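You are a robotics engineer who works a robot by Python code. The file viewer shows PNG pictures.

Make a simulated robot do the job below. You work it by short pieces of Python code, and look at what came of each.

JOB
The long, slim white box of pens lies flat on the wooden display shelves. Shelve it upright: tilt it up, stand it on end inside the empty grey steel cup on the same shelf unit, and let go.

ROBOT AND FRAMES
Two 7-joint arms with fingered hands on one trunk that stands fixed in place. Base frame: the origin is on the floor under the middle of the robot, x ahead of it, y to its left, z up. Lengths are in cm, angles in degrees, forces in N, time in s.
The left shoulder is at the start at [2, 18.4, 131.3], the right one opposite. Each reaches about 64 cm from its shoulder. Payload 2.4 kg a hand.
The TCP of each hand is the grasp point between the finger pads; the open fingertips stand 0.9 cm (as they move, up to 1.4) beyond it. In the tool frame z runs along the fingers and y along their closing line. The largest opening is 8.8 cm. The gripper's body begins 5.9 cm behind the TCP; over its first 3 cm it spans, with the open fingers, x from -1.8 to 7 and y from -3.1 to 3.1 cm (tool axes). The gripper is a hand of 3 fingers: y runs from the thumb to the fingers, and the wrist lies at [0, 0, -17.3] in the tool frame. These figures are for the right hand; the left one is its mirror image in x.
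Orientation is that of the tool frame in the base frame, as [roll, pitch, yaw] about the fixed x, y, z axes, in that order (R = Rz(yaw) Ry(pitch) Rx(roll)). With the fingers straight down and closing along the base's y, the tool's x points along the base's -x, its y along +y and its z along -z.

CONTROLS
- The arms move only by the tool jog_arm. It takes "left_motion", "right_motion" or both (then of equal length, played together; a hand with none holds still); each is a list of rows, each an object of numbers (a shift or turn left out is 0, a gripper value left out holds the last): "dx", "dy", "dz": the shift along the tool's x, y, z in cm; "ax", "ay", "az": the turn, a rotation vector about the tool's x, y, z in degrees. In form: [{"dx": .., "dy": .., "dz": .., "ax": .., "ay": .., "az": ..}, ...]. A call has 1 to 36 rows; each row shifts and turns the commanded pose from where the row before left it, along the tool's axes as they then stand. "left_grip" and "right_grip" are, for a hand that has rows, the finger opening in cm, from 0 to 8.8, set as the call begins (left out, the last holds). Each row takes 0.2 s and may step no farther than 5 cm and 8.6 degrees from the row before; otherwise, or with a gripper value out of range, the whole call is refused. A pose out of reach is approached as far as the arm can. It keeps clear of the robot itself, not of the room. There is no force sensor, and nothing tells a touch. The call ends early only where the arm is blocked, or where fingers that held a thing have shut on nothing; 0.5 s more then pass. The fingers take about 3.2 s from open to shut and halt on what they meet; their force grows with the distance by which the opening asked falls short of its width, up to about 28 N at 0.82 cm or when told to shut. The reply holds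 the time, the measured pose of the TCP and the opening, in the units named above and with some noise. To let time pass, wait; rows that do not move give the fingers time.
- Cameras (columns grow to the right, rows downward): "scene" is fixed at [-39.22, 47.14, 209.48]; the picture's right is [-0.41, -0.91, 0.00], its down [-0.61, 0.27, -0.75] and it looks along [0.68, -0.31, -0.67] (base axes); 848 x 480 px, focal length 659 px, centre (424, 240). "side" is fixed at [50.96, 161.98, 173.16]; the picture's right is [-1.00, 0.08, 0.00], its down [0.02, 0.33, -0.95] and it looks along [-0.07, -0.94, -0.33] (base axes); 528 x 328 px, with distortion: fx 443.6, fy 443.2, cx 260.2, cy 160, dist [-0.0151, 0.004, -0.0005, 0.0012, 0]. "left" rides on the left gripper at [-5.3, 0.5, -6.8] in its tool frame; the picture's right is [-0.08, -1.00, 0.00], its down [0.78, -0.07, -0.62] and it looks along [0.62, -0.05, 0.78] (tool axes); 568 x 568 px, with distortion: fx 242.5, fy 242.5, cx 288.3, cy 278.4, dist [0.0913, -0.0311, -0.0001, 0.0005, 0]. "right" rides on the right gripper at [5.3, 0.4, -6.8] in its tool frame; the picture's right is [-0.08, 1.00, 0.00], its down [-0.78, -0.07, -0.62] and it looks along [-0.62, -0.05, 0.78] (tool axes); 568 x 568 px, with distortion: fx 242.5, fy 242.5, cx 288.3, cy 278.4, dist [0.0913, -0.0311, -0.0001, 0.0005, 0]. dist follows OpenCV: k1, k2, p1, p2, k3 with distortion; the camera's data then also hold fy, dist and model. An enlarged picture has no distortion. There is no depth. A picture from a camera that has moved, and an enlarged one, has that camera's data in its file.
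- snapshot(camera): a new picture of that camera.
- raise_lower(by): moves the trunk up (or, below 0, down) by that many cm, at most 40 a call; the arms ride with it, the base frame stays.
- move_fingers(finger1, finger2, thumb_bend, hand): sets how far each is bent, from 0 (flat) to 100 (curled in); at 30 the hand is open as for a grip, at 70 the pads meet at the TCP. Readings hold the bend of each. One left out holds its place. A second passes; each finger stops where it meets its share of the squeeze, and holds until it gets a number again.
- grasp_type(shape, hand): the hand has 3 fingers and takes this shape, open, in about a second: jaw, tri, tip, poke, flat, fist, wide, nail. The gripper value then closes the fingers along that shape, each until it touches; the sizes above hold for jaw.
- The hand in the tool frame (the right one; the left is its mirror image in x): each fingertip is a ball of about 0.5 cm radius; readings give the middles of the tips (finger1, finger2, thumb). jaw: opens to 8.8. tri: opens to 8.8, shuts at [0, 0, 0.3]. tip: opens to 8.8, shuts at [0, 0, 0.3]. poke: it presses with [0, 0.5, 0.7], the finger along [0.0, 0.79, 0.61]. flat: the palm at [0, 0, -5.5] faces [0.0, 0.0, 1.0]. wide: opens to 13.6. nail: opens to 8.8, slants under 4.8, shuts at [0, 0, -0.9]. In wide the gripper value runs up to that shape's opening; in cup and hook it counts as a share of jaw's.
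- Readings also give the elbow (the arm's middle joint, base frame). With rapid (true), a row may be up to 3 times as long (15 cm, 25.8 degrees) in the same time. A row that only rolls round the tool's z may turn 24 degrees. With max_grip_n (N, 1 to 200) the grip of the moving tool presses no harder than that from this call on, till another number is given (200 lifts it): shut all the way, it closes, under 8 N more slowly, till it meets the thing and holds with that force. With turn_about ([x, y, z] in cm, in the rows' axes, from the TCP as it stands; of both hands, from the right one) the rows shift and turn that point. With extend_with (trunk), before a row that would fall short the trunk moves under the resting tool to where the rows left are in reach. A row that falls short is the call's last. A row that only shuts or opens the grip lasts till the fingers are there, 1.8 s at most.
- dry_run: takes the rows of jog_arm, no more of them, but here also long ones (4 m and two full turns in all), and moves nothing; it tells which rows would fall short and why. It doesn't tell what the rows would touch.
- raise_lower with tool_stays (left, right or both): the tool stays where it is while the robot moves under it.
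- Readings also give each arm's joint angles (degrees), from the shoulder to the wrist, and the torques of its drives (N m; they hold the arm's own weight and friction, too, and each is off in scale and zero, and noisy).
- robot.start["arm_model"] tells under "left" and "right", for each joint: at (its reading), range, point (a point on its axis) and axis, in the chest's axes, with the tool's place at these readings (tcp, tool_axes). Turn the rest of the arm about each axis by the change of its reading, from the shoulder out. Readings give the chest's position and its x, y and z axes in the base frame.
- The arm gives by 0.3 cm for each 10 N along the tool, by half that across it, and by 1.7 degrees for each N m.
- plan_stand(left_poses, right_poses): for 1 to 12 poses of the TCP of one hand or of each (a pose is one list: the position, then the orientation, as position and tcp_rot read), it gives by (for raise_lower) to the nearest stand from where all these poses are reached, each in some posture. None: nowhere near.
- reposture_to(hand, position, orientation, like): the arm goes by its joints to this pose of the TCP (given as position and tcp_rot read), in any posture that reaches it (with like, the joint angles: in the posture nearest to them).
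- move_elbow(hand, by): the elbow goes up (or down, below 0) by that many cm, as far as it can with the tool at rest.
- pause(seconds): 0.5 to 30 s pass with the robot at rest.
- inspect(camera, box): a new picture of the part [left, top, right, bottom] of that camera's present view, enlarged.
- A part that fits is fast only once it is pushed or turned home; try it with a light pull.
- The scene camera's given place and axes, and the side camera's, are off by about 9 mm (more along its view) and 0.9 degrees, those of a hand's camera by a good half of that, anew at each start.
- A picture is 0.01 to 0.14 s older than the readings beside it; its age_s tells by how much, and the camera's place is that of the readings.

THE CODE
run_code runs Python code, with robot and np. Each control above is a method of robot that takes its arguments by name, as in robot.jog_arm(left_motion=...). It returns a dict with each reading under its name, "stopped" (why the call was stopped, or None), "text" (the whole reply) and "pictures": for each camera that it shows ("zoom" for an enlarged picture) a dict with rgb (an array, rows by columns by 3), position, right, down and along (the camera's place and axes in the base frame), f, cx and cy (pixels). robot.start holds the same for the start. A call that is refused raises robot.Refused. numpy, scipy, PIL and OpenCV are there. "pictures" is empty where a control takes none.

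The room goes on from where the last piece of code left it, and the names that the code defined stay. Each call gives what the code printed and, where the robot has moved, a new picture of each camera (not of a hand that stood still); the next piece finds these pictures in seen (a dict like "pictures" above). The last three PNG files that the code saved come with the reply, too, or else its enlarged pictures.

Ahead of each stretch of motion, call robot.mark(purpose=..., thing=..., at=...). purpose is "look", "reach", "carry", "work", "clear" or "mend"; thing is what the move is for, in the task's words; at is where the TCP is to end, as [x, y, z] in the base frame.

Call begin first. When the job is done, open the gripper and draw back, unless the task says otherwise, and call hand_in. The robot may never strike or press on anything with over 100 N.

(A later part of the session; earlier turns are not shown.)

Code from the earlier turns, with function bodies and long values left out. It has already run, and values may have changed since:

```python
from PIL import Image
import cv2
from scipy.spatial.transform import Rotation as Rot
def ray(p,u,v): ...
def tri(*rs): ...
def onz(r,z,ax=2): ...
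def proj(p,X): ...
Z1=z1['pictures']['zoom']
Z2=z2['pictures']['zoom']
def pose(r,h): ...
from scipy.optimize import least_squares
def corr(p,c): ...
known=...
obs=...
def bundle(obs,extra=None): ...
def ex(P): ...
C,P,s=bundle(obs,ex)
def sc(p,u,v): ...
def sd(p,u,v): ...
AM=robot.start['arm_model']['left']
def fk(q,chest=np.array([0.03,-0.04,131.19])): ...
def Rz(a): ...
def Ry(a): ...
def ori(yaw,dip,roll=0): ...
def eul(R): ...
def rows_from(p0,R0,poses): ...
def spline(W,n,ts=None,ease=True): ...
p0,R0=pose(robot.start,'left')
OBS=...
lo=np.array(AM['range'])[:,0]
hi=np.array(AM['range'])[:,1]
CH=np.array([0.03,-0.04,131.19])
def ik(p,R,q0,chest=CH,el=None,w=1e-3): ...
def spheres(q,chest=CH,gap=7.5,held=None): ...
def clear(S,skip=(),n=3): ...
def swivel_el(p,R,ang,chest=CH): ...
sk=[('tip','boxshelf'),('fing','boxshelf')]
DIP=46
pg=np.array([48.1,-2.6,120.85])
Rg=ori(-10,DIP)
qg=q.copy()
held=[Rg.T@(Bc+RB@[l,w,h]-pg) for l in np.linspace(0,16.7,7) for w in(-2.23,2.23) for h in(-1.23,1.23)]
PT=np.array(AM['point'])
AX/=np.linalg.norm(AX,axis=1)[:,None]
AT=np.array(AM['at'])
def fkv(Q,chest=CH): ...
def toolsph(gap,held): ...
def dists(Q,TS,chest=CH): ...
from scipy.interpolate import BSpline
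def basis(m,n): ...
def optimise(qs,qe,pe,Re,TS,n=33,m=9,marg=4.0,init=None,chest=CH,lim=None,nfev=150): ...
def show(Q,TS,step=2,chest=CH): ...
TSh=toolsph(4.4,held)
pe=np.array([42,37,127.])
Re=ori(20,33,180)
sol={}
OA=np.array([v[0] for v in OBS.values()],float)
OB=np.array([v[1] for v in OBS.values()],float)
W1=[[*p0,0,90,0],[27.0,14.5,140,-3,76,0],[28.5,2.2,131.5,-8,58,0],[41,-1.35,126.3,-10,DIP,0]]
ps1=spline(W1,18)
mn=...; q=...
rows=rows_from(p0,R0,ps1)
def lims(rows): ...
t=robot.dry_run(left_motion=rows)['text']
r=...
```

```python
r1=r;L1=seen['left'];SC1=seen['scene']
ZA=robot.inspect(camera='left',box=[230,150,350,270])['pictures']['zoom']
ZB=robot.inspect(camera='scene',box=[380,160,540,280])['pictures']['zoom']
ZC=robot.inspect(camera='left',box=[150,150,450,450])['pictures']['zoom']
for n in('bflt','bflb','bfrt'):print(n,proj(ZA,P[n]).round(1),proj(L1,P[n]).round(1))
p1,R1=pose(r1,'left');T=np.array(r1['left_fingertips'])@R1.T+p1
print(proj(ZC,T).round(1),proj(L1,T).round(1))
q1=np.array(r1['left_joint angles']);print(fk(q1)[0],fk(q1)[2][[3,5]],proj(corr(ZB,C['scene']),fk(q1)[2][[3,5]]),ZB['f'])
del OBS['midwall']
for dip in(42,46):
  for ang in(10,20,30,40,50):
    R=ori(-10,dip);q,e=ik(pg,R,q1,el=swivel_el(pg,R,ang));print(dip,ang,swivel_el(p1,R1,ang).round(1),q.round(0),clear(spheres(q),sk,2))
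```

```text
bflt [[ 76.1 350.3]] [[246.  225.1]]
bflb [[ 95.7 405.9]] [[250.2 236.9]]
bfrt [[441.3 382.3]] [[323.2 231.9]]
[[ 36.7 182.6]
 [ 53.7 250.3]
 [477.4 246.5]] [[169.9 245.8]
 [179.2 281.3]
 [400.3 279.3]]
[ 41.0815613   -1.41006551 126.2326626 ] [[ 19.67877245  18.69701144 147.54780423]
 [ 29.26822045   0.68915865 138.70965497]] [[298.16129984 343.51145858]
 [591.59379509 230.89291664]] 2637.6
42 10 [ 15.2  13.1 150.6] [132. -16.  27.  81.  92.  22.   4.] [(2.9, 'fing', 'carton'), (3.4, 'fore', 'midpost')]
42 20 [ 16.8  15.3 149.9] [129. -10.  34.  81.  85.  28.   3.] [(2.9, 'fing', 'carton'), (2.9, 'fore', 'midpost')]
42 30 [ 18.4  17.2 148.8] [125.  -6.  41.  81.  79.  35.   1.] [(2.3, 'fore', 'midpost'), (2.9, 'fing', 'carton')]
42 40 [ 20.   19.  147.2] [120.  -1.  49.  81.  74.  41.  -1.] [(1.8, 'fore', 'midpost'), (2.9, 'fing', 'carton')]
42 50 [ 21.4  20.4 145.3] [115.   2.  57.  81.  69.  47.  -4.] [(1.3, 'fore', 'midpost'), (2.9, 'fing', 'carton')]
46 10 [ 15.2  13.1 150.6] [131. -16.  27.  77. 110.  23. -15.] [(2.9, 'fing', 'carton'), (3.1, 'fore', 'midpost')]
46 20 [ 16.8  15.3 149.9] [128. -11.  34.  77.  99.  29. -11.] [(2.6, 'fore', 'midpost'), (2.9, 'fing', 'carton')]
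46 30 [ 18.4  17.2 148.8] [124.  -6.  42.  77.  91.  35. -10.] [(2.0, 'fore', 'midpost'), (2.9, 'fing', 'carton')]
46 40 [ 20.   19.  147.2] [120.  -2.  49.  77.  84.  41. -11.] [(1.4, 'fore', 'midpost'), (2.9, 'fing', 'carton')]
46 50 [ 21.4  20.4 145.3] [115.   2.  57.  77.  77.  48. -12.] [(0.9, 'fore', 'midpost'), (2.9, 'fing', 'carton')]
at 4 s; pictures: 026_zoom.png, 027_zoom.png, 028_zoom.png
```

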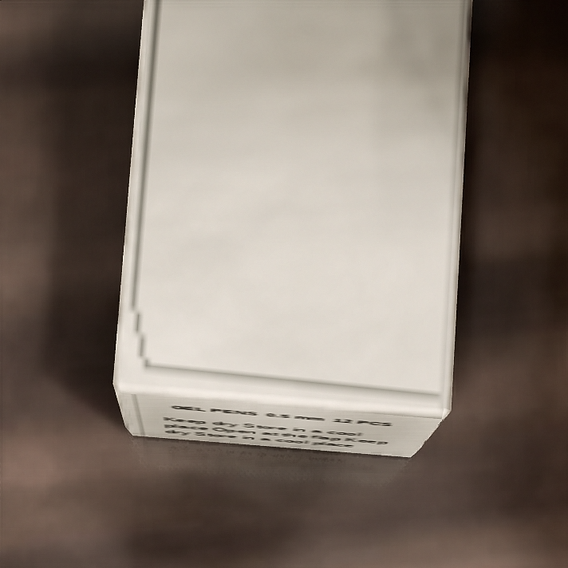

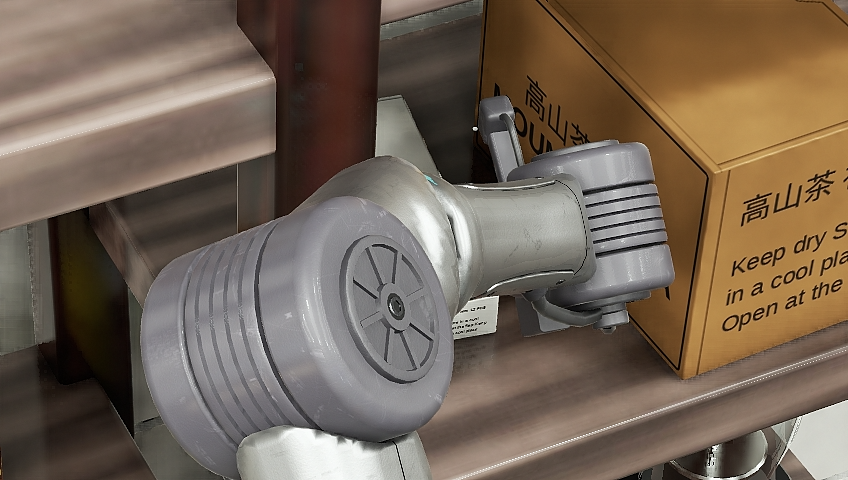

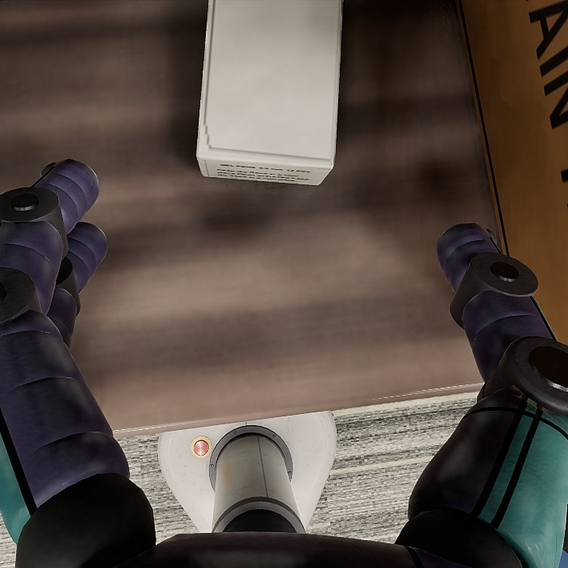

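```python
Tt=np.array([[-.79,4.065,.36],[.79,4.065,.36],[0,-4.12,.33]])@R1.T+p1
known.update({'a1':Tt[0],'a2':Tt[1],'at':Tt[2]})
obs2=obs+[('a1','left',ZC,71,186,4),('a2','left',ZC,82,247,4),('at','left',ZC,465,249,4),
('bflt','left',ZA,113,383,2),('bflb','left',ZA,132,435,2),('bfrt','left',ZA,451,414,2),
('bfrb','left',ZA,411,458,2),('bfrb','scene',Z1,416,372,2),('bfrb','side',Z2,330,204,2)]
def ex2(P):return np.r_[ex(P),(P['bfrb'][2]-P['bflb'][2])/.05,(P['bfrb']-P['bfrt'])[:2]/.05,(P['bflb']-P['bflt'])[:2]/.05]
C,P,s=bundle(obs2,ex2)
print({k:v.round(2) for k,v in C.items()});print({k:v.round(2) for k,v in P.items() if k not in known});print(np.abs(s.fun).max(),s.fun[-35:].round(1))
def lf(p,u,v):return ray(corr(p,C['left']),u,v)
zt=P['bflt'][2]
a=[onz(lf(L1,u,v),zt) for u,v in[(254,232),(271,2),(325,238),(339,2)]];print(a)
for i in(0,2):d=a[i+1]-a[i];print(np.degrees(np.arctan2(d[1],d[0])))
d=P['bbrt']-P['bfrt'];print(np.linalg.norm(d),np.degrees(np.arctan2(d[1],d[0])))
print('shelf front',onz(lf(ZC,115,432),P['bflb'][2]),onz(lf(ZC,480,386),P['bflb'][2]))
print('post',onz(lf(L1,124,329),P['bflb'][2]),onz(lf(L1,30,484),35.5,0),onz(lf(L1,135,405),35.5,0),onz(sc(ZB,377,100),35.5,0))
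```

```text
{'scene': array([-0.22,  0.14, -0.8 , -1.14,  0.92,  0.24]), 'side': array([ 0.1 , -0.01,  0.28,  0.05,  0.32,  0.02]), 'right': array([ 0.23,  0.04,  0.03,  0.09, -0.07,  0.04]), 'left': array([-0.18, -0.01, -0.97,  0.19, -0.11, -0.09])}
{'bbrt': array([ 60.15,  -7.04, 121.26]), 'bflb': array([ 44.5 ,   0.14, 118.76]), 'bflt': array([ 44.55,   0.17, 121.22]), 'bfrb': array([ 43.7 ,  -4.06, 118.76]), 'bfrt': array([ 43.7 ,  -4.11, 121.29]), 'cflb': array([ 36.79, -11.02, 118.77]), 'cflt': array([ 36.8 , -10.97, 132.05]), 'cfrb': array([ 37.31, -23.89, 118.69]), 'cfrt': array([ 37.35, -23.93, 131.97]), 'cup': array([ 45.79,  38.36, 112.68]), 'sfr': array([ 35.42, -34.54, 118.76])}
2.068468862521489 [-0.1 -0.1 -0.1  0.2  0.2  0.8  0.4 -0.2  0.4  0.4 -0.9 -0.7 -0.5  0.1
  0.8 -0.1 -0.5  0.5 -0.2 -0.2 -0.  -0.8 -0.1 -0.4 -0.7  0.8  0.1  0.5
  0.4 -0.4 -0.1 -0.   1.  -1.  -0.7]
[array([ 44.56,   0.18, 121.22]), array([ 59.11,  -2.49, 121.22]), array([ 43.76,  -4.13, 121.22]), array([ 58.91,  -6.86, 121.22])]
-10.398382031531543
-10.214962976941036
16.70832143213303 -10.124140553705796
shelf front [ 35.87   4.06 118.76] [ 35.78  -8.97 118.76]
post [ 39.63   9.22 118.76] [ 35.5    7.54 126.76] [ 35.5    7.63 120.78] [ 35.5    7.61 143.3 ]
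at 4 s; pictures: none, as the robot has not moved
```

```python
cur=ps1[-1]
def go(poses,**kw):
    global cur
    rows=rows_from(*cur,poses)
    t=robot.dry_run(left_motion=rows)['text']
    assert t.startswith('every'),t
    r=robot.jog_arm(left_motion=rows,**kw);cur=poses[-1]
    print('\n'.join(l for l in r['text'].split('\n') if not l.startswith('right')));print('stopped',r['stopped'],'cmd',cur[0].round(2),eul(cur[1]).round(1))
    return r
DIP=44;YAW=-10.25
Bc=np.array([44.13,-1.97,120.01]);RB=Rz(YAW)
pg=Bc+RB@[3.9,0,0.5];Rg=ori(YAW,DIP)
mid=Bc+RB@[0.7,0,3.6]
r=go(spline([[*cur[0],-10,46,0],[*mid,YAW,45,0],[*pg,YAW,DIP,0]],8),left_grip=6.2)
ZD=robot.inspect(camera='side',box=[190,120,270,170])['pictures']['zoom']
```

```text
time: 6.3
left_position: [47.87, -2.76, 120.45]
left_tcp_rot: [179.8, 46.1, 169.5]
left_finger_gap: 6.05
left_shape: jaw
left_bend: [42.0, 42.0, 44.0]
left_fingertips: [[-0.83, 3.54, 0.4], [0.79, 3.61, 0.42], [0.03, -3.74, 0.2]]
left_joint angles: [120.3, -2.2, 48.2, 80.0, 77.8, 40.5, -4.4]
left_joint torques: [8.08, 1.82, 1.81, -1.43, -0.17, -0.03, -0.01]
left_elbow: [23.37, 15.74, 141.75]
left joints allow a turn about the tool's z of: [170.0, -230.0]
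trunk travel left (down, up): [-52.6, 30.4]
chest position: [0.03, -0.08, 131.18]
chest axes: [[1.0, 0.0, -0.0003], [0.0, 1.0, 0.0001], [0.0003, -0.0001, 1.0]]
stopped None cmd [ 47.97  -2.66 120.51] [-180.    46.   169.8]
at 6 s; pictures: scene, left, side, 031_zoom.png
```

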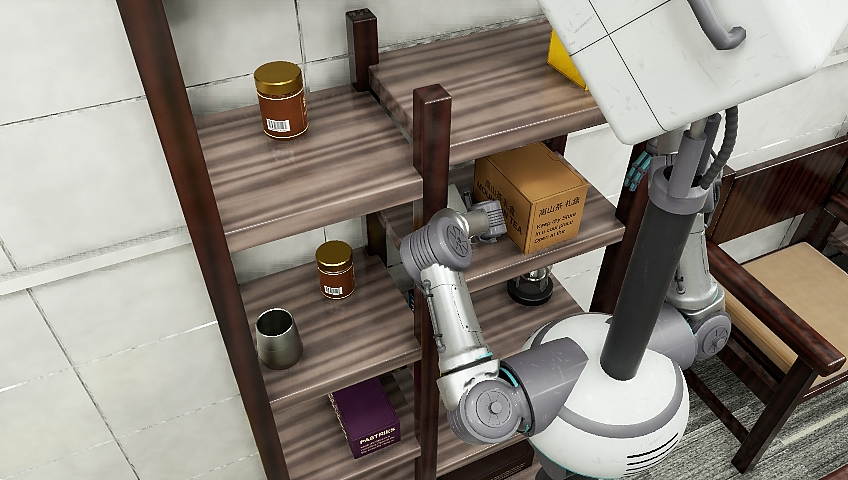

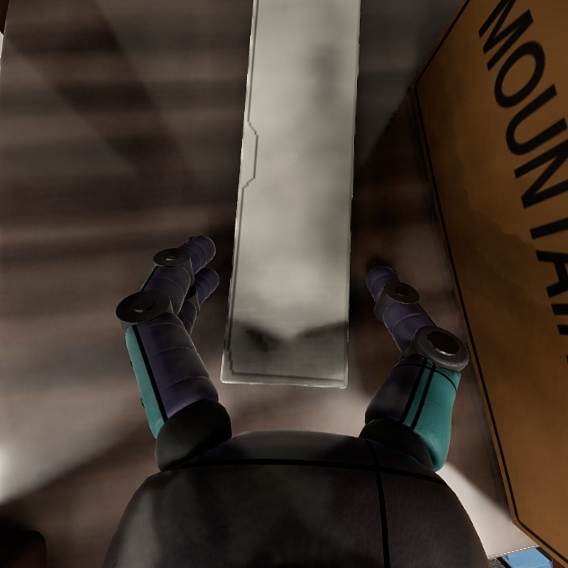

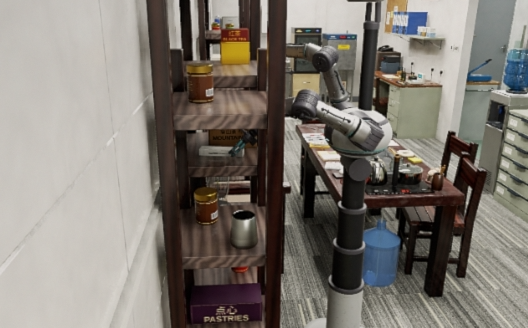

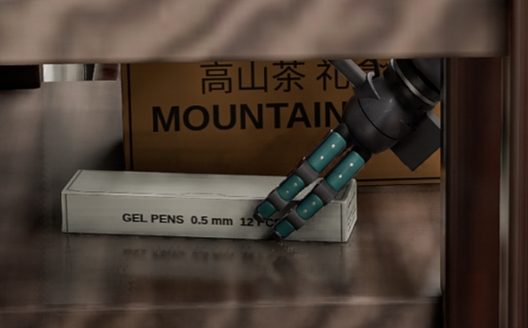

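```python
r2=r;p2,R2=pose(r2,'left');T=np.array(r2['left_fingertips'])@R2.T+p2;print(T.round(2))
def boxpts(c,RBm,L=16.7,w=2.18,h=1.25):return np.array([c+RBm@[l,a,b] for l in(0,L) for a in(-w,w) for b in(-h,h)])
ED=[(0,1),(0,2),(1,3),(2,3),(4,5),(4,6),(5,7),(6,7),(0,4),(1,5),(2,6),(3,7)]
def overlay(p,cam,name,box=None,pts=None,k=2,gain=1.0,lines=None):
    im=cv2.resize(np.clip(p['rgb']*gain,0,255).astype(np.uint8),None,fx=k,fy=k,interpolation=cv2.INTER_CUBIC);pc=corr(p,C[cam])
    f=lambda X:np.clip(np.round((proj(pc,X))*k),-9999,9999).astype(int)
    if box is not None:
        u=f(box)
        for a,b in ED:cv2.line(im,tuple(map(int,u[a])),tuple(map(int,u[b])),(255,0,0),1)
    if pts is not None:
        for u in f(pts):cv2.circle(im,tuple(map(int,u)),2,(0,255,0),-1)
    Image.fromarray(im).save(name)
overlay(ZD,'side','o1.png',boxpts(Bc,RB),T,k=3,gain=1.8)
L2=seen['left']
print([onz(lf(L2,u,v),121.25) for u,v in[(221,382),(347,387),(253,2),(360,2)]])
```

```text
[[ 49.36   0.57 120.78]
 [ 48.28   0.84 119.6 ]
 [ 47.32  -6.46 120.28]]
[array([4.4790e+01, 1.0000e-01, 1.2125e+02]), array([ 44.07,  -4.02, 121.25]), array([ 58.9 ,  -2.44, 121.25]), array([ 58.71,  -6.7 , 121.25])]
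at 6 s; pictures: o1.png
```

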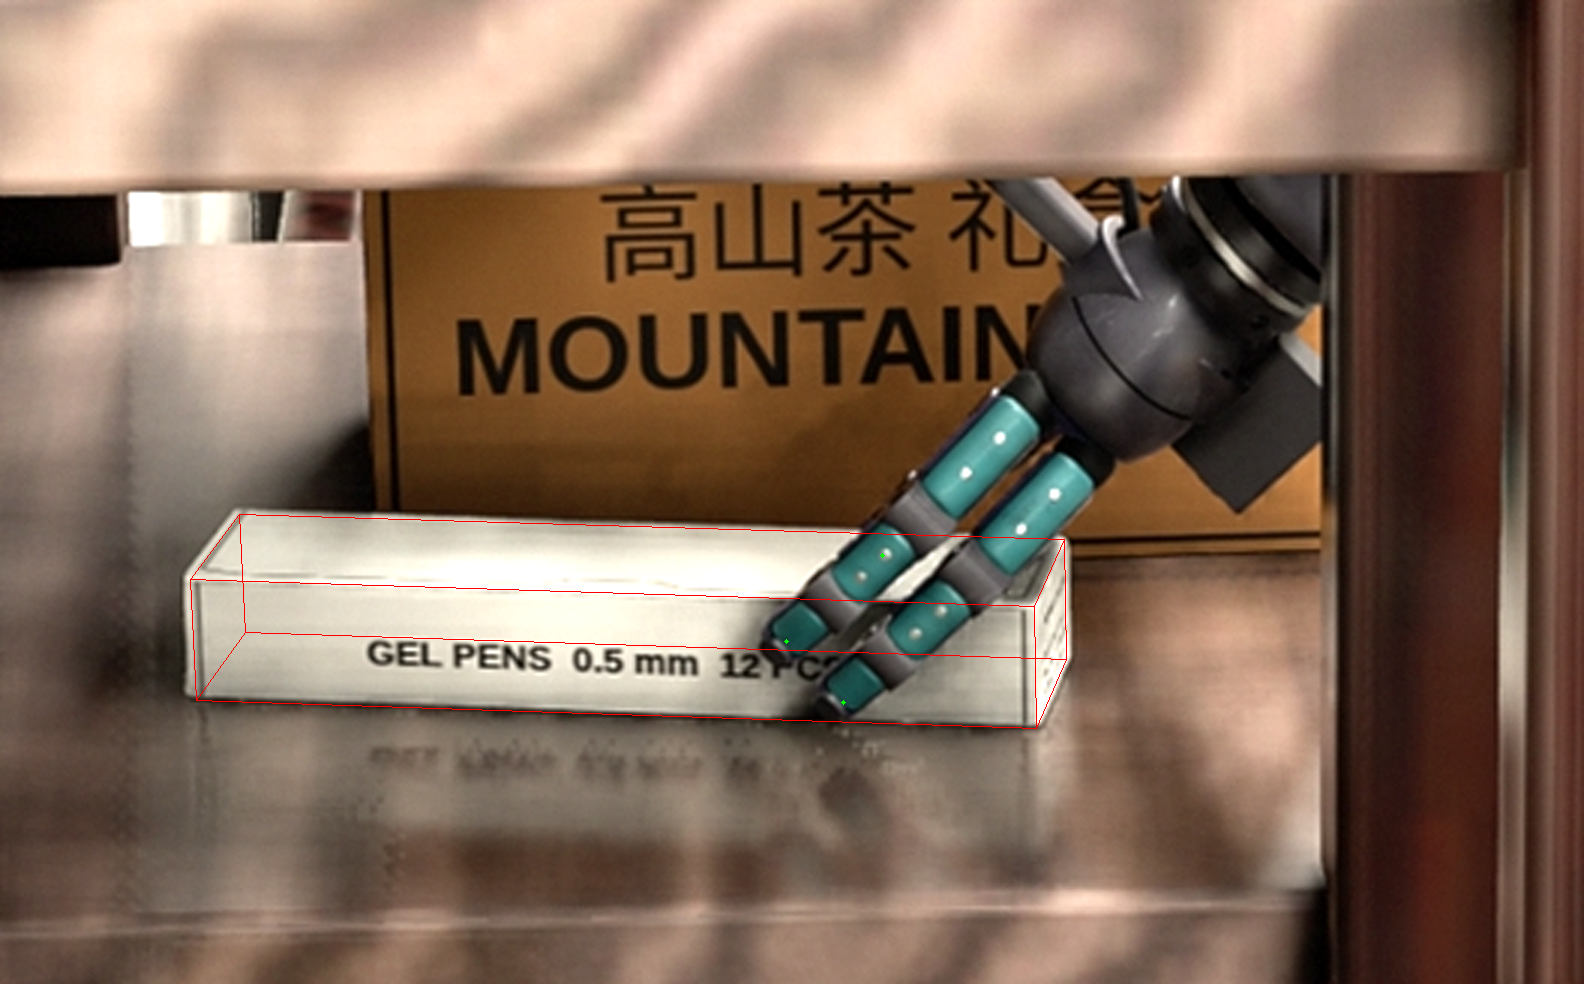

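```python
r=go([cur],left_grip=0,max_grip_n=24)
ZD=robot.inspect(camera='side',box=[190,120,270,170])['pictures']['zoom']
```

```text
time: 8.1
left_position: [47.92, -2.77, 120.49]
left_tcp_rot: [179.8, 46.1, 169.5]
left_finger_gap: 3.82
left_shape: jaw
left_bend: [54.0, 54.0, 50.0]
left_fingertips: [[-0.81, 2.41, 0.32], [0.84, 2.36, 0.29], [-0.05, -2.6, 0.19]]
left_joint angles: [120.3, -2.2, 48.2, 79.8, 77.9, 40.5, -4.6]
left_joint torques: [8.09, 1.33, 2.11, -1.71, -0.16, 0.0, 0.0]
left_elbow: [23.37, 15.74, 141.75]
left joints allow a turn about the tool's z of: [170.0, -230.0]
trunk travel left (down, up): [-52.6, 30.4]
chest position: [0.04, -0.08, 131.18]
chest axes: [[1.0, 0.0, -0.0003], [0.0, 1.0, 0.0], [0.0003, 0.0, 1.0]]
stopped None cmd [ 47.97  -2.66 120.51] [-180.    46.   169.8]
at 8 s; pictures: scene, left, side, 035_zoom.png
```

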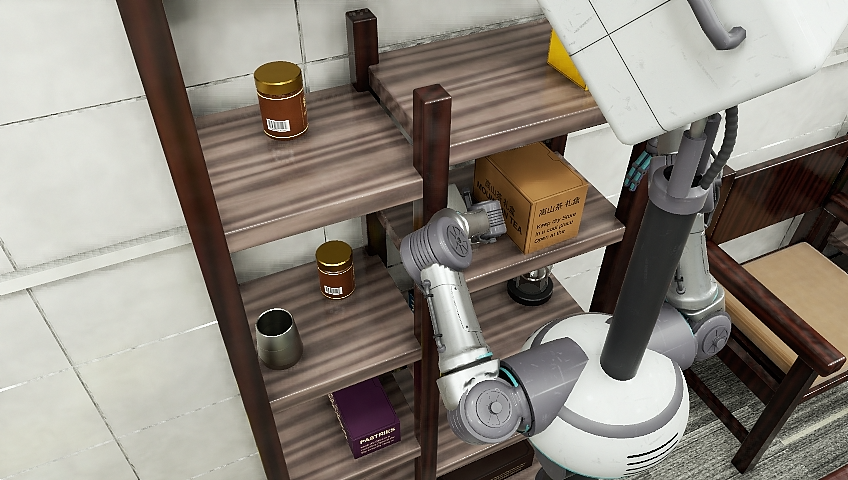

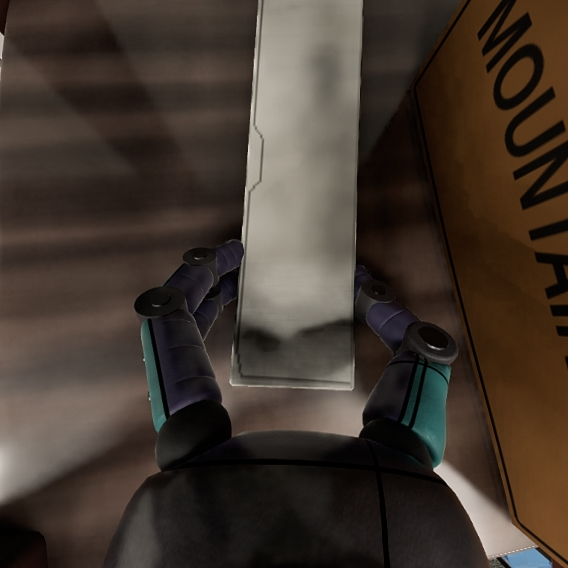

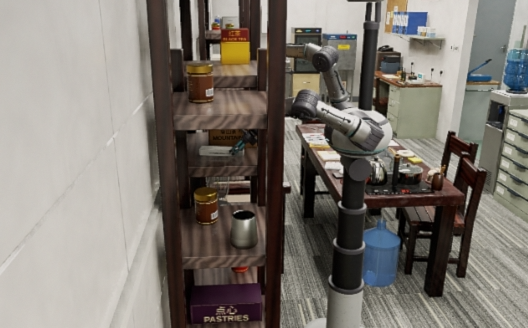

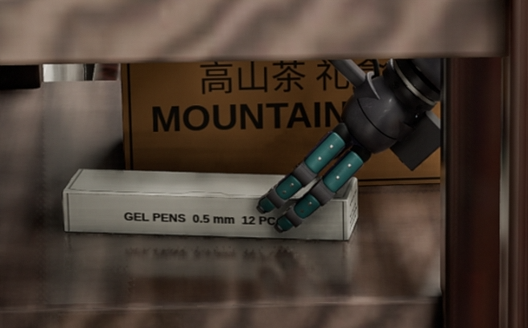

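```python
r3=r;L3=seen['left'];p3,R3=pose(r3,'left');q3=np.array(r3['left_joint angles'])
a=np.array([onz(lf(L3,u,v),121.25) for u,v in[(230,384),(354,389),(258,2),(363,2)]]);print(a)
d=(a[2]+a[3]-a[0]-a[1]);yb=np.degrees(np.arctan2(d[1],d[0]));print(yb)
Bc3=np.array([44.08,-2.2,120.05]);RB3=Rz(yb)
tB=R3.T@(Bc3-p3);RtB=R3.T@RB3
def heldpts():return [tB+RtB@[l,w,h] for l in np.linspace(0,16.8,8) for w in(-2.2,2.2) for h in(-1.25,1.25)]
def mkTS():
    c,rr=toolsph(4.0,heldpts());return np.vstack([c,[[3.2,0,-9.6]]]),np.r_[rr,2.4]
TSh=mkTS()
CUP=np.array([45.82,38.38,112.68])
def boxgoal(bottom,yaw,tilt):
    Rb=Rz(yaw)@Ry(-tilt)@Rz(180)@Ry(90)
    R=Rb@RtB.T;return np.array(bottom)-R@(tB+RtB@[16.8,0,0]),R
pe,Re=boxgoal(CUP+[0,0,1.8],35,17);print(pe,Re[:,2])
plift=(pg+[-3.2,.55,4.2],Rg)
ql,e=ik(*plift,q3)
qe,e=ik(pe,Re,sol[1][-1]);print(qe,e)
X=np.linalg.lstsq(basis(9,37),sol[1][4:],rcond=None)[0][1:]
OBS['midwall']=([35.5,7.6,0],[70,12.3,160])
Q,s=optimise(ql,qe,pe,Re,TSh,n=41,init=X,marg=4.5);print(s.cost);show(Q,TSh)
pp,RR,_,_=fkv(Q[2::2]);t=robot.dry_run(left_motion=rows_from(*cur,[plift]+list(zip(pp,RR))+[boxgoal(CUP+[0,0,-4],35,0),boxgoal(CUP+[0,0,-9],35,0)]))['text'];print(t)
if t.startswith('every'):
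    robot.mark(purpose='carry',thing='white box of pens',at=[float(v) for v in boxgoal(CUP+[0,0,-8.7],35,0)[0]])
    r=go([(pg+np.array(o),Rg) for o in([0,0,.5],[-.3,.05,1.5],[-1,.17,2.6],[-2,.35,3.5],[-3.2,.55,4.2])])
    ZD=robot.inspect(camera='side',box=[190,120,270,170])['pictures']['zoom']
    p,R=pose(r,'left');overlay(ZD,'side','o1.png',boxpts(p+R@tB,R@RtB,16.8),np.array(r['left_fingertips'])@R.T+p,k=2,gain=1.5)
```

```text
[[ 44.72  -0.19 121.25]
 [ 44.01  -4.27 121.25]
 [ 59.01  -2.64 121.25]
 [ 58.84  -6.86 121.25]]
-9.819300638757902
[ 42.43472511  35.89579302 126.70590105] [ 0.71283777  0.50532348 -0.48632345]
[ 155.25885638   24.97046489   -3.52896761  113.36845157   47.53431687
   39.11074308 -140.64682201] 0.00010595552031434188
8.766519835819114
0 [ 44.8  -2.1 124.7] [ 0.71 -0.13 -0.69] [130.   2.  52.  91.  81.  44.  -3.] midpost 3.6 17.9
2 [ 41.7  -1.4 126.2] [ 0.67 -0.06 -0.74] [135.   3.  54.  96.  89.  51.  -8.] boxshelf 4.7 15.6
4 [ 38.6  -1.  127.3] [ 0.63 -0.   -0.78] [140.   4.  57. 100.  96.  56. -13.] boxshelf 4.8 13.5
6 [ 35.5  -0.6 128.3] [ 0.58  0.03 -0.81] [144.   5.  60. 104. 103.  61. -21.] midpost 4.5 11.3
8 [ 32.9   0.3 129.3] [ 0.54  0.03 -0.84] [147.   8.  63. 108. 108.  64. -30.] carton 4.5 9.5
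10 [ 30.8   1.6 130.3] [ 0.49  0.02 -0.87] [150.  13.  65. 112. 113.  66. -41.] midpost 4.6 8.4
12 [ 29.1   3.2 131.1] [ 0.45  0.   -0.89] [152.  18.  66. 116. 117.  67. -53.] boxshelf 4.6 8.2
14 [ 27.7   5.1 131.6] [ 0.41 -0.01 -0.91] [153.  24.  67. 119. 120.  70. -66.] boxshelf 4.5 8.6
16 [ 26.7   7.2 131.8] [ 0.36  0.01 -0.93] [154.  28.  66. 121. 122.  73. -79.] midpost 4.6 8.9
18 [ 26.    9.5 131.5] [ 0.32  0.05 -0.95] [155.  32.  64. 123. 124.  76. -92.] boxshelf 4.5 8.7
20 [ 25.8  12.  131.1] [ 0.29  0.11 -0.95] [ 156.   35.   62.  124.  123.   79. -104.] midpost 4.5 8.0
22 [ 26.1  14.5 130.4] [ 0.28  0.19 -0.94] [ 157.   37.   58.  126.  121.   82. -114.] midpost 4.7 7.9
24 [ 27.   17.1 129.8] [ 0.29  0.28 -0.91] [ 158.   38.   54.  127.  116.   84. -122.] midpost 4.5 8.7
26 [ 28.3  19.7 129.3] [ 0.33  0.36 -0.87] [ 158.   39.   49.  128.  109.   85. -129.] midpost 4.7 10.1
28 [ 29.9  22.1 128.9] [ 0.38  0.42 -0.83] [ 158.   40.   44.  128.  101.   84. -136.] midpost 5.7 12.2
30 [ 31.9  24.5 128.5] [ 0.44  0.46 -0.77] [ 158.   42.   39.  129.   92.   82. -141.] upL 5.7 14.7
32 [ 34.   26.7 128.1] [ 0.51  0.48 -0.71] [ 158.   44.   33.  128.   82.   78. -146.] upL 5.0 17.0
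34 [ 36.   29.  127.8] [ 0.58  0.5  -0.64] [ 158.   45.   28.  127.   71.   75. -150.] upL 4.6 18.9
36 [ 38.   31.3 127.5] [ 0.63  0.52 -0.58] [ 157.   47.   23.  124.   61.   71. -155.] cup 2.6 21.0
38 [ 40.1  33.6 127.2] [ 0.68  0.52 -0.52] [ 155.   48.   19.  120.   53.   66. -159.] cup 1.8 23.4
40 [ 42.4  35.9 126.7] [ 0.71  0.51 -0.49] [ 152.   49.   17.  113.   48.   59. -164.] cup 1.4 26.4
left hand would fall short: row 22 (row 22: joint 7 at its end (1 is at the shoulder); short by 0.8 cm and 2.0 degrees; another posture of the arm reaches the last pose; with extend_with the robot looks for a place from which the rows are in reach)
left fingertips at the last pose, as now bent (base frame): [[46.6, 35.8, 115.8], [47.5, 36.5, 116.9], [44.2, 40.2, 116.4]]
at 8 s; pictures: scene, side
```

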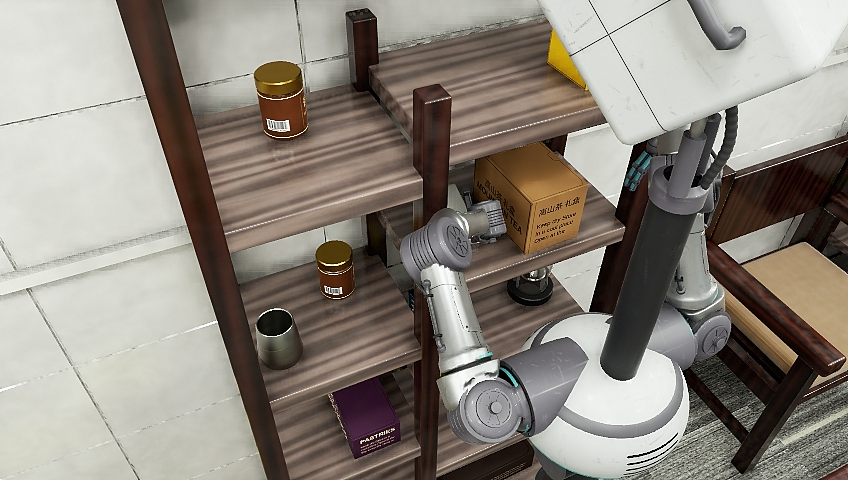

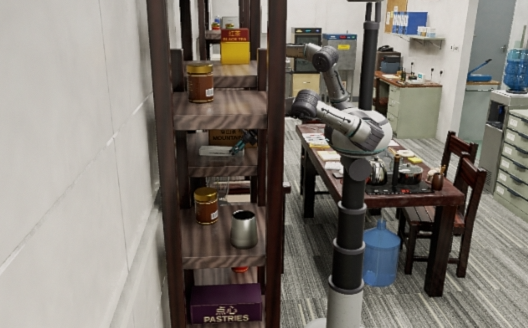

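```python
def insertion(yaw,t0,z0=1.8,z1=-8.8):
    zs=np.linspace(z0,z1,11)[1:]
    return [boxgoal(CUP+[0,0,z],yaw,t0*max(0,(z+5)/(z0+5))) for z in zs]
cand={}
for sg,yaw,tl in((1,35,17),(1,48,20),(-1,15,13),(-1,25,14)):
    pe,Re=boxgoal(CUP+[0,0,1.8],yaw,tl)
    qe,e=ik(pe,Re,sol[sg][-1])
    X=np.linalg.lstsq(basis(9,37),sol[sg][4:],rcond=None)[0][1:]
    Q,s=optimise(ql,qe,pe,Re,TSh,n=41,init=X,marg=4.5);cand[sg,yaw]=Q
    d=dists(Q,TSh)[0];print(sg,yaw,round(s.cost,1),Q[-1].round(0),dict(zip(OBS,d.min(0).round(1).tolist())))
    pp,RR,_,_=fkv(Q[2::2]);base=[plift]+list(zip(pp,RR))+insertion(yaw,tl)
    pf,Rf=base[-1]
    print(robot.dry_run(left_motion=rows_from(*cur,base+[(pf,Rf@Rz(sg*a)) for a in(6,12,18,24,30)]))['text'].split('\n')[0])
    lo[6]=-400;hi[6]=400
    for ang in(0,20,40,60,80,100):
        q,e=ik(pf,Rf,Q[-1],el=swivel_el(pf,Rf,ang));print('   ',ang,q.round(0))
    lo[6]=-172;hi[6]=172
```

```text
1 35 8.8 [ 152.   49.   17.  113.   48.   59. -164.] {'midpost': 3.6, 'leftpost': 4.9, 'rightpost': 28.1, 'boxshelf': 4.2, 'upR': 4.7, 'upL': 3.8, 'cupshelf': 10.6, 'carton': 3.8, 'jar': 12.2, 'cup': 1.4, 'midwall': 3.6}
left hand would fall short: row 28 (row 28: joint 7 at its end (1 is at the shoulder); short by 0.8 cm and 1.0 degrees; another posture of the arm reaches the last pose; with extend_with the robot looks for a place from which the rows are in reach)
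    0 [ 132.   16.  -13.   91.   72.   11. -152.]
    20 [ 134.   29.    1.   91.   72.   25. -166.]
    40 [ 131.   43.   17.   91.   67.   39. -176.]
    60 [ 122.   55.   38.   91.   60.   52. -185.]
    80 [ 102.   63.   69.   91.   52.   63. -194.]
    100 [  73.   63.  109.   91.   43.   74. -205.]
1 48 8.5 [ 147.   25.    9.  110.   59.   59. -142.] {'midpost': 3.6, 'leftpost': 5.5, 'rightpost': 28.0, 'boxshelf': 4.2, 'upR': 4.5, 'upL': 3.8, 'cupshelf': 10.6, 'carton': 3.8, 'jar': 12.5, 'cup': 1.4, 'midwall': 3.6}
left hand would fall short: row 34, 35, 36 (row 34: joint 7 at its end (1 is at the shoulder); short by 0.0 cm and 7.0 degrees; another posture of the arm reaches the last pose; with extend_with the robot looks for a place from which the rows are in reach)
    0 [ 129.   13.  -10.   86.   96.   22. -164.]
    20 [ 130.   26.    5.   86.   83.   36. -164.]
    40 [ 127.   39.   21.   86.   72.   49. -169.]
    60 [ 117.   50.   43.   86.   62.   62. -175.]
    80 [  99.   57.   72.   86.   51.   73. -183.]
    100 [  76.   57.  106.   86.   39.   83. -193.]
-1 15 11.7 [111.  81.  79. 109.  54.  58. 143.] {'midpost': 3.6, 'leftpost': 2.9, 'rightpost': 28.2, 'boxshelf': 4.2, 'upR': 4.8, 'upL': 4.5, 'cupshelf': 10.7, 'carton': 3.8, 'jar': 11.6, 'cup': 1.5, 'midwall': 3.6}
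every row is in reach
    0 [136.  29. -11.  91.   4.   3. 247.]
    20 [137.  35.  -5.  91.  60.   8. 185.]
    40 [136.  48.  10.  91.  71.  21. 161.]
    60 [128.  61.  32.  91.  67.  35. 150.]
    80 [103.  70.  68.  91.  61.  48. 140.]
    100 [ 66.  69. 117.  91.  54.  59. 131.]
-1 25 12.0 [104.  76.  85. 111.  45.  70. 156.] {'midpost': 3.6, 'leftpost': 4.0, 'rightpost': 28.2, 'boxshelf': 4.2, 'upR': 4.8, 'upL': 4.0, 'cupshelf': 10.7, 'carton': 3.8, 'jar': 11.6, 'cup': 1.5, 'midwall': 3.6}
every row is in reach
    0 [134.  21. -14.  92.  34.   6. 233.]
    20 [136.  32.  -2.  92.  65.  17. 191.]
    40 [134.  46.  13.  92.  66.  30. 175.]
    60 [125.  59.  35.  92.  61.  43. 164.]
    80 [101.  67.  70.  92.  55.  56. 154.]
    100 [ 68.  66. 115.  92.  47.  67. 144.]
at 8 s; pictures: scene, side
```

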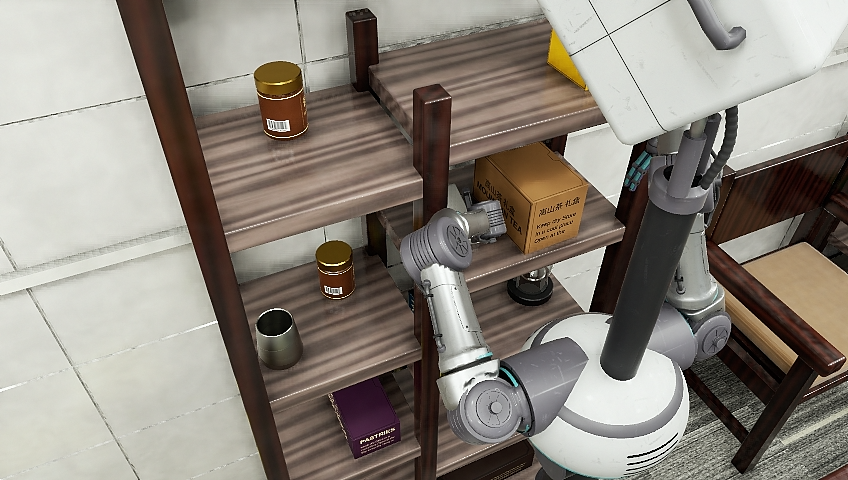

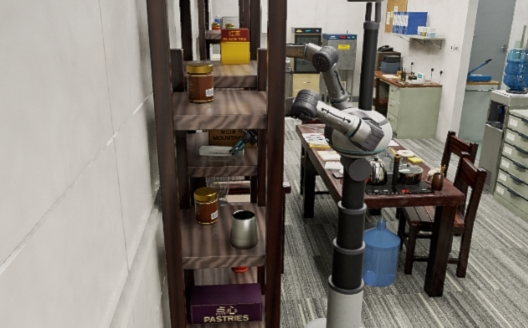

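```python
FY=24;TL=14
robot.mark(purpose='carry',thing='white box of pens',at=[float(v) for v in boxgoal(CUP+[0,0,-8.7],FY,0)[0]])
r=go([(pg+np.array(o),Rg) for o in([0,0,.5],[-.3,.05,1.5],[-1,.17,2.6],[-2,.35,3.5],[-3.2,.55,4.2])])
ZD=robot.inspect(camera='side',box=[190,120,270,170])['pictures']['zoom']
p,R=pose(r,'left');overlay(ZD,'side','o1.png',boxpts(p+R@tB,R@RtB,16.8),np.array(r['left_fingertips'])@R.T+p,k=2,gain=1.3)
```

```text
time: 9.5
left_position: [44.91, -2.2, 124.62]
left_tcp_rot: [179.9, 46.1, 169.5]
left_finger_gap: 3.82
left_shape: jaw
left_bend: [54.0, 54.0, 51.0]
left_fingertips: [[-0.81, 2.41, 0.32], [0.84, 2.36, 0.29], [-0.05, -2.6, 0.19]]
left_joint angles: [130.0, 2.3, 51.5, 91.1, 81.1, 44.4, -3.0]
left_joint torques: [6.94, 1.61, 2.13, -2.27, -0.15, 0.02, -0.06]
left_elbow: [21.11, 17.36, 145.54]
left joints allow a turn about the tool's z of: [170.0, -180.0]
trunk travel left (down, up): [-52.6, 30.4]
chest position: [0.02, -0.08, 131.18]
chest axes: [[1.0, 0.0, -0.0002], [0.0, 1.0, 0.0001], [0.0002, -0.0001, 1.0]]
stopped None cmd [ 44.77  -2.11 124.71] [-180.    46.   169.8]
at 10 s; pictures: scene, left, side, o1.png
```

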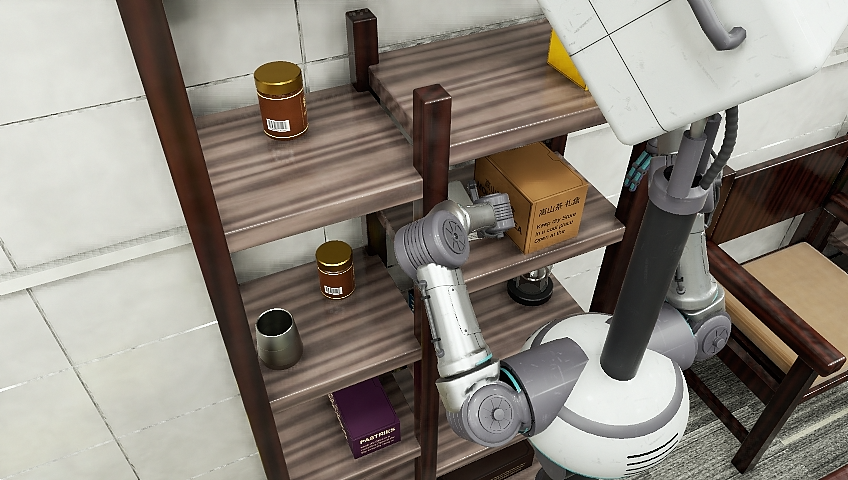

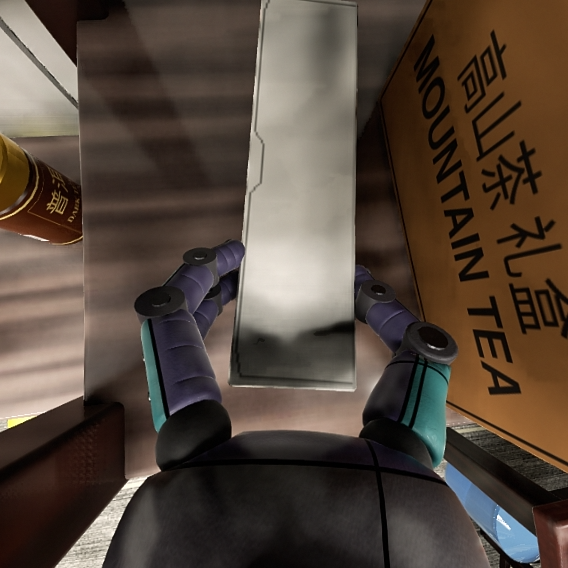

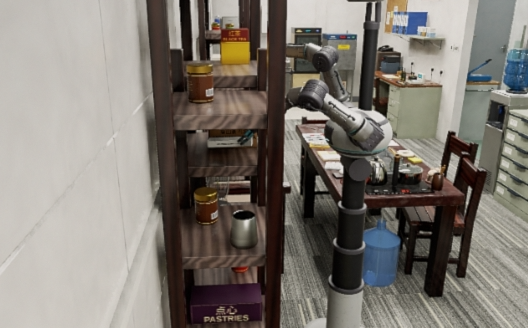

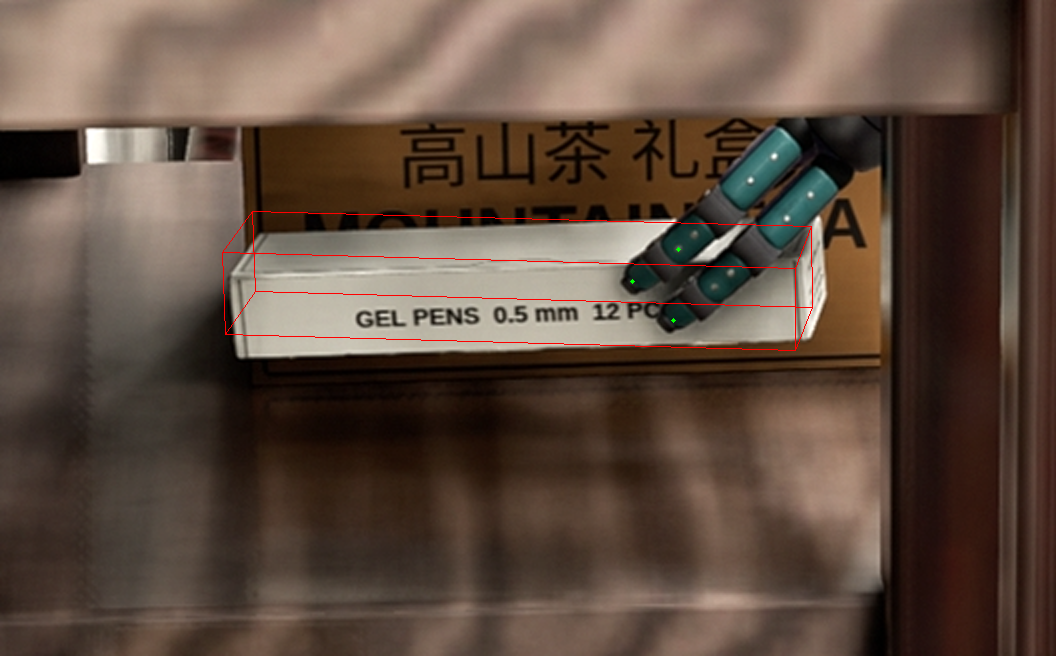

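```python
r4=r;q4=np.array(r4['left_joint angles'])
tB0,RtB0=tB.copy(),RtB.copy()
def pitched(a):
    piv=np.array([0,0,.3]);Rp=Rot.from_rotvec(RtB0[:,1]*np.radians(a)).as_matrix()
    return piv+Rp@(tB0-piv),Rp@RtB0
tB,RtB=pitched(1.5);TSh=mkTS()
pe,Re=boxgoal(CUP+[0,0,2.0],FY,TL)
Qo=cand[-1,25];qe,e=ik(pe,Re,Qo[-1])
X=np.linalg.lstsq(basis(9,41),Qo,rcond=None)[0][1:]
ql,e=ik(*cur,q4)
Q,s=optimise(ql,qe,pe,Re,TSh,n=41,init=X,marg=4.7)
Qd=basis(9,401)@np.vstack([ql,s.x.reshape(-1,7)])
pp,RR,_,_=fkv(Qd)
ds=np.hypot(np.linalg.norm(np.diff(pp,axis=0),axis=1)/4.0,np.degrees((Rot.from_matrix(RR[:-1]).inv()*Rot.from_matrix(RR[1:])).magnitude())/8.2)
cs=np.r_[0,np.cumsum(ds)];print(cs[-1])
w=np.ones(35);w[:2]=[.4,.75];w[-4:]=[.85,.65,.45,.22];u=np.cumsum(w)/w.sum()*cs[-1]
Qs=np.stack([np.interp(u,cs,Qd[:,j]) for j in range(7)],1)
pp,RR,_,_=fkv(Qs);path=[(p,Rot.from_matrix(R).as_matrix()) for p,R in zip(pp,RR)];path[-1]=(pe,Re)
show(Qs,TSh,3);rows=rows_from(*cur,path);print(lims(rows))
for a in(-4,10):
    tB,RtB=pitched(a);print(a,dict(zip(OBS,dists(Qd,mkTS())[0].min(0).round(1).tolist())))
tB,RtB=pitched(1.5)
if lims(rows)[1]<8.6:
    r=go(path,left_grip=0,max_grip_n=28)
    ZE=robot.inspect(camera='side',box=[190,150,310,255])['pictures']['zoom']
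    ZF=robot.inspect(camera='scene',box=[220,240,360,380])['pictures']['zoom']
```

```text
32.88528791703116
0 [ 43.8  -2.  125.3] [ 0.7  -0.12 -0.7 ] [132.   3.  53.  93.  83.  46.  -1.] boxshelf 4.2 17.1
3 [ 36.7  -2.4 128.9] [ 0.63 -0.08 -0.77] [140.   7.  63. 103.  95.  59.  12.] carton 4.7 12.0
6 [ 31.   -2.8 131.5] [ 0.51 -0.16 -0.85] [142.  13.  74. 108. 107.  65.  27.] midpost 4.8 8.3
9 [ 27.2  -2.2 133.4] [ 0.36 -0.32 -0.88] [140.  23.  82. 113. 116.  65.  41.] boxshelf 4.7 7.5
12 [ 25.1   0.2 134.1] [ 0.22 -0.46 -0.86] [134.  34.  88. 118. 122.  65.  56.] midpost 5.3 7.4
15 [ 24.9   4.6 133.1] [ 0.17 -0.54 -0.83] [127.  49.  92. 125. 123.  66.  71.] midpost 5.1 7.6
18 [ 26.7  10.5 131.7] [ 0.28 -0.5  -0.82] [124.  62.  92. 128. 118.  70.  84.] midpost 4.9 10.8
21 [ 29.4  16.6 130.6] [ 0.44 -0.4  -0.8 ] [124.  73.  90. 130. 107.  73.  95.] midpost 5.0 15.8
24 [ 32.8  22.1 129.1] [ 0.62 -0.27 -0.74] [119.  81.  88. 130.  92.  70. 107.] upL 5.4 19.0
27 [ 36.2  27.5 127.8] [ 0.75 -0.08 -0.66] [114.  85.  87. 128.  74.  67. 123.] upL 4.7 21.9
30 [ 39.8  33.  127.5] [ 0.79  0.16 -0.59] [110.  82.  85. 120.  57.  67. 141.] cup 2.2 25.2
33 [ 42.3  36.5 127.2] [ 0.76  0.33 -0.56] [107.  77.  84. 111.  49.  69. 153.] cup 1.7 28.0
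(np.float64(2.9285353964742074), np.float64(8.037119064016526))
-4 {'midpost': 3.7, 'leftpost': 3.9, 'rightpost': 28.3, 'boxshelf': 3.9, 'upR': 4.8, 'upL': 3.5, 'cupshelf': 10.7, 'carton': 3.8, 'jar': 12.5, 'cup': 1.5, 'midwall': 3.7}
10 {'midpost': 3.4, 'leftpost': 3.9, 'rightpost': 28.3, 'boxshelf': 2.0, 'upR': 4.8, 'upL': 3.5, 'cupshelf': 11.3, 'carton': 3.8, 'jar': 10.7, 'cup': 2.1, 'midwall': 3.4}
time: 10.4
left_position: [39.9, -2.19, 127.19]
left_tcp_rot: [-173.0, 41.7, -176.5]
left_finger_gap: 0.8
left_shape: jaw
left_bend: [71.0, 71.0, 76.0]
left_fingertips: [[-0.76, 0.54, 0.19], [0.74, 0.49, 0.19], [0.0, -0.27, -0.03]]
left_joint angles: [137.6, 4.2, 57.0, 99.4, 90.4, 52.2, 6.1]
left_joint torques: [6.47, 1.23, 2.09, -1.93, -0.11, 0.08, -0.05]
left_elbow: [19.02, 18.03, 147.82]
left joints allow a turn about the tool's z of: [170.0, -160.0]
trunk travel left (down, up): [-52.5, 30.5]
chest position: [-0.01, -0.08, 131.18]
chest axes: [[1.0, 0.0, 0.0001], [0.0, 1.0, 0.0001], [-0.0001, -0.0001, 1.0]]
stopped in row 3 (left hand): the held thing left the tool; the commanded pose is now the measured one
stopped stopped in row 3 (left hand): the held thing left the tool; the commanded pose is now the measured one cmd [ 42.62  36.85 127.12] [-179.   -56.4   23.1]
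at 11 s; pictures: scene, left, side, 050_zoom.png, 051_zoom.png
```

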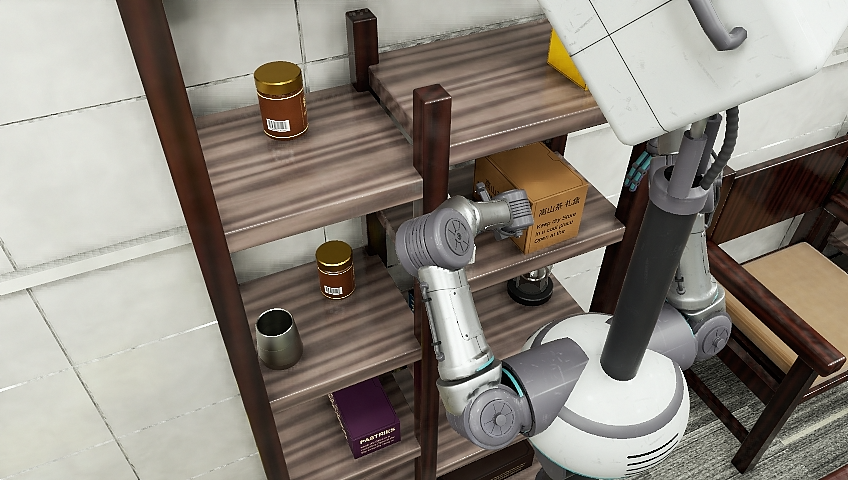

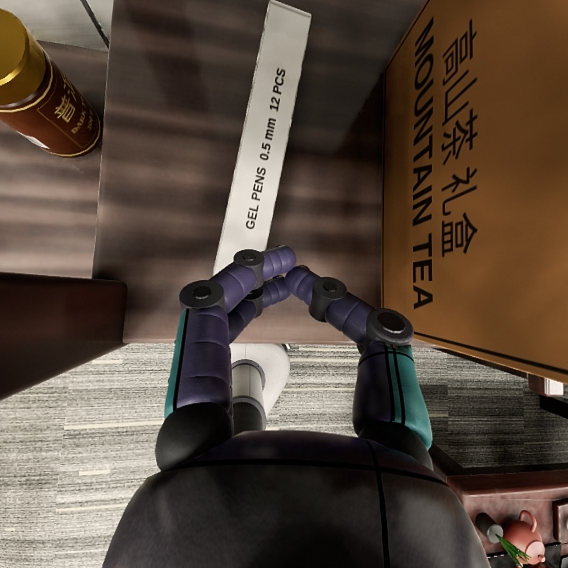

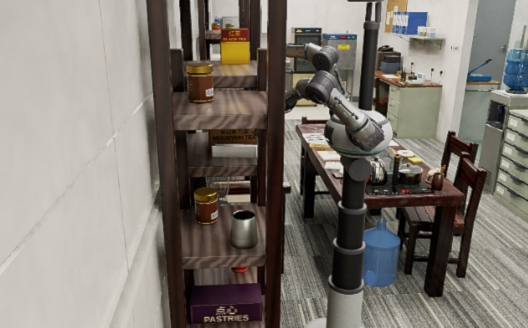

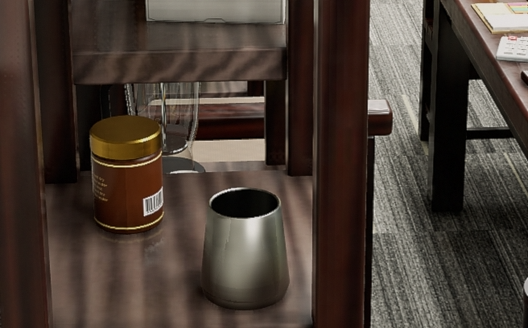

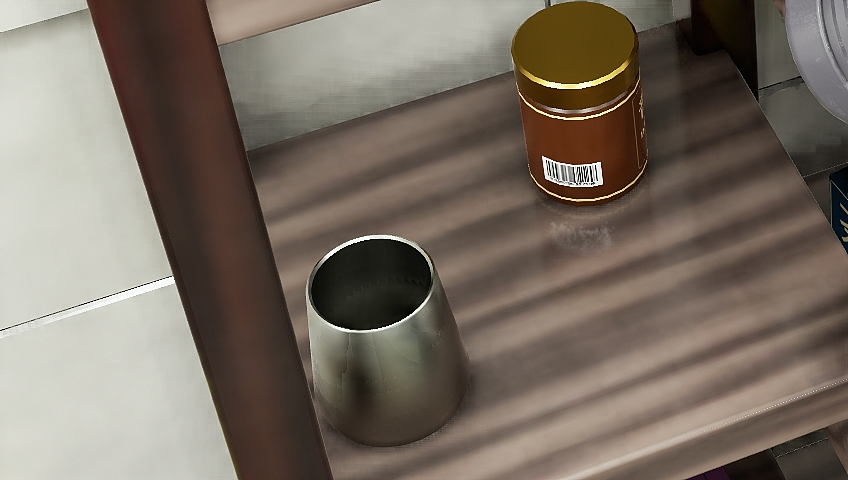

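```python
r5=r;cur=pose(r5,'left');q5=np.array(r5['left_joint angles'])
L5=robot.snapshot(camera='left')['pictures']['left']
ZG=robot.inspect(camera='side',box=[195,120,275,170])['pictures']['zoom']
ZH=robot.inspect(camera='left',box=[115,0,415,300])['pictures']['zoom']
ZI=robot.inspect(camera='scene',box=[430,180,540,270])['pictures']['zoom']
```

```text
at 11 s; pictures: 054_zoom.png, 055_zoom.png, 056_zoom.png
```

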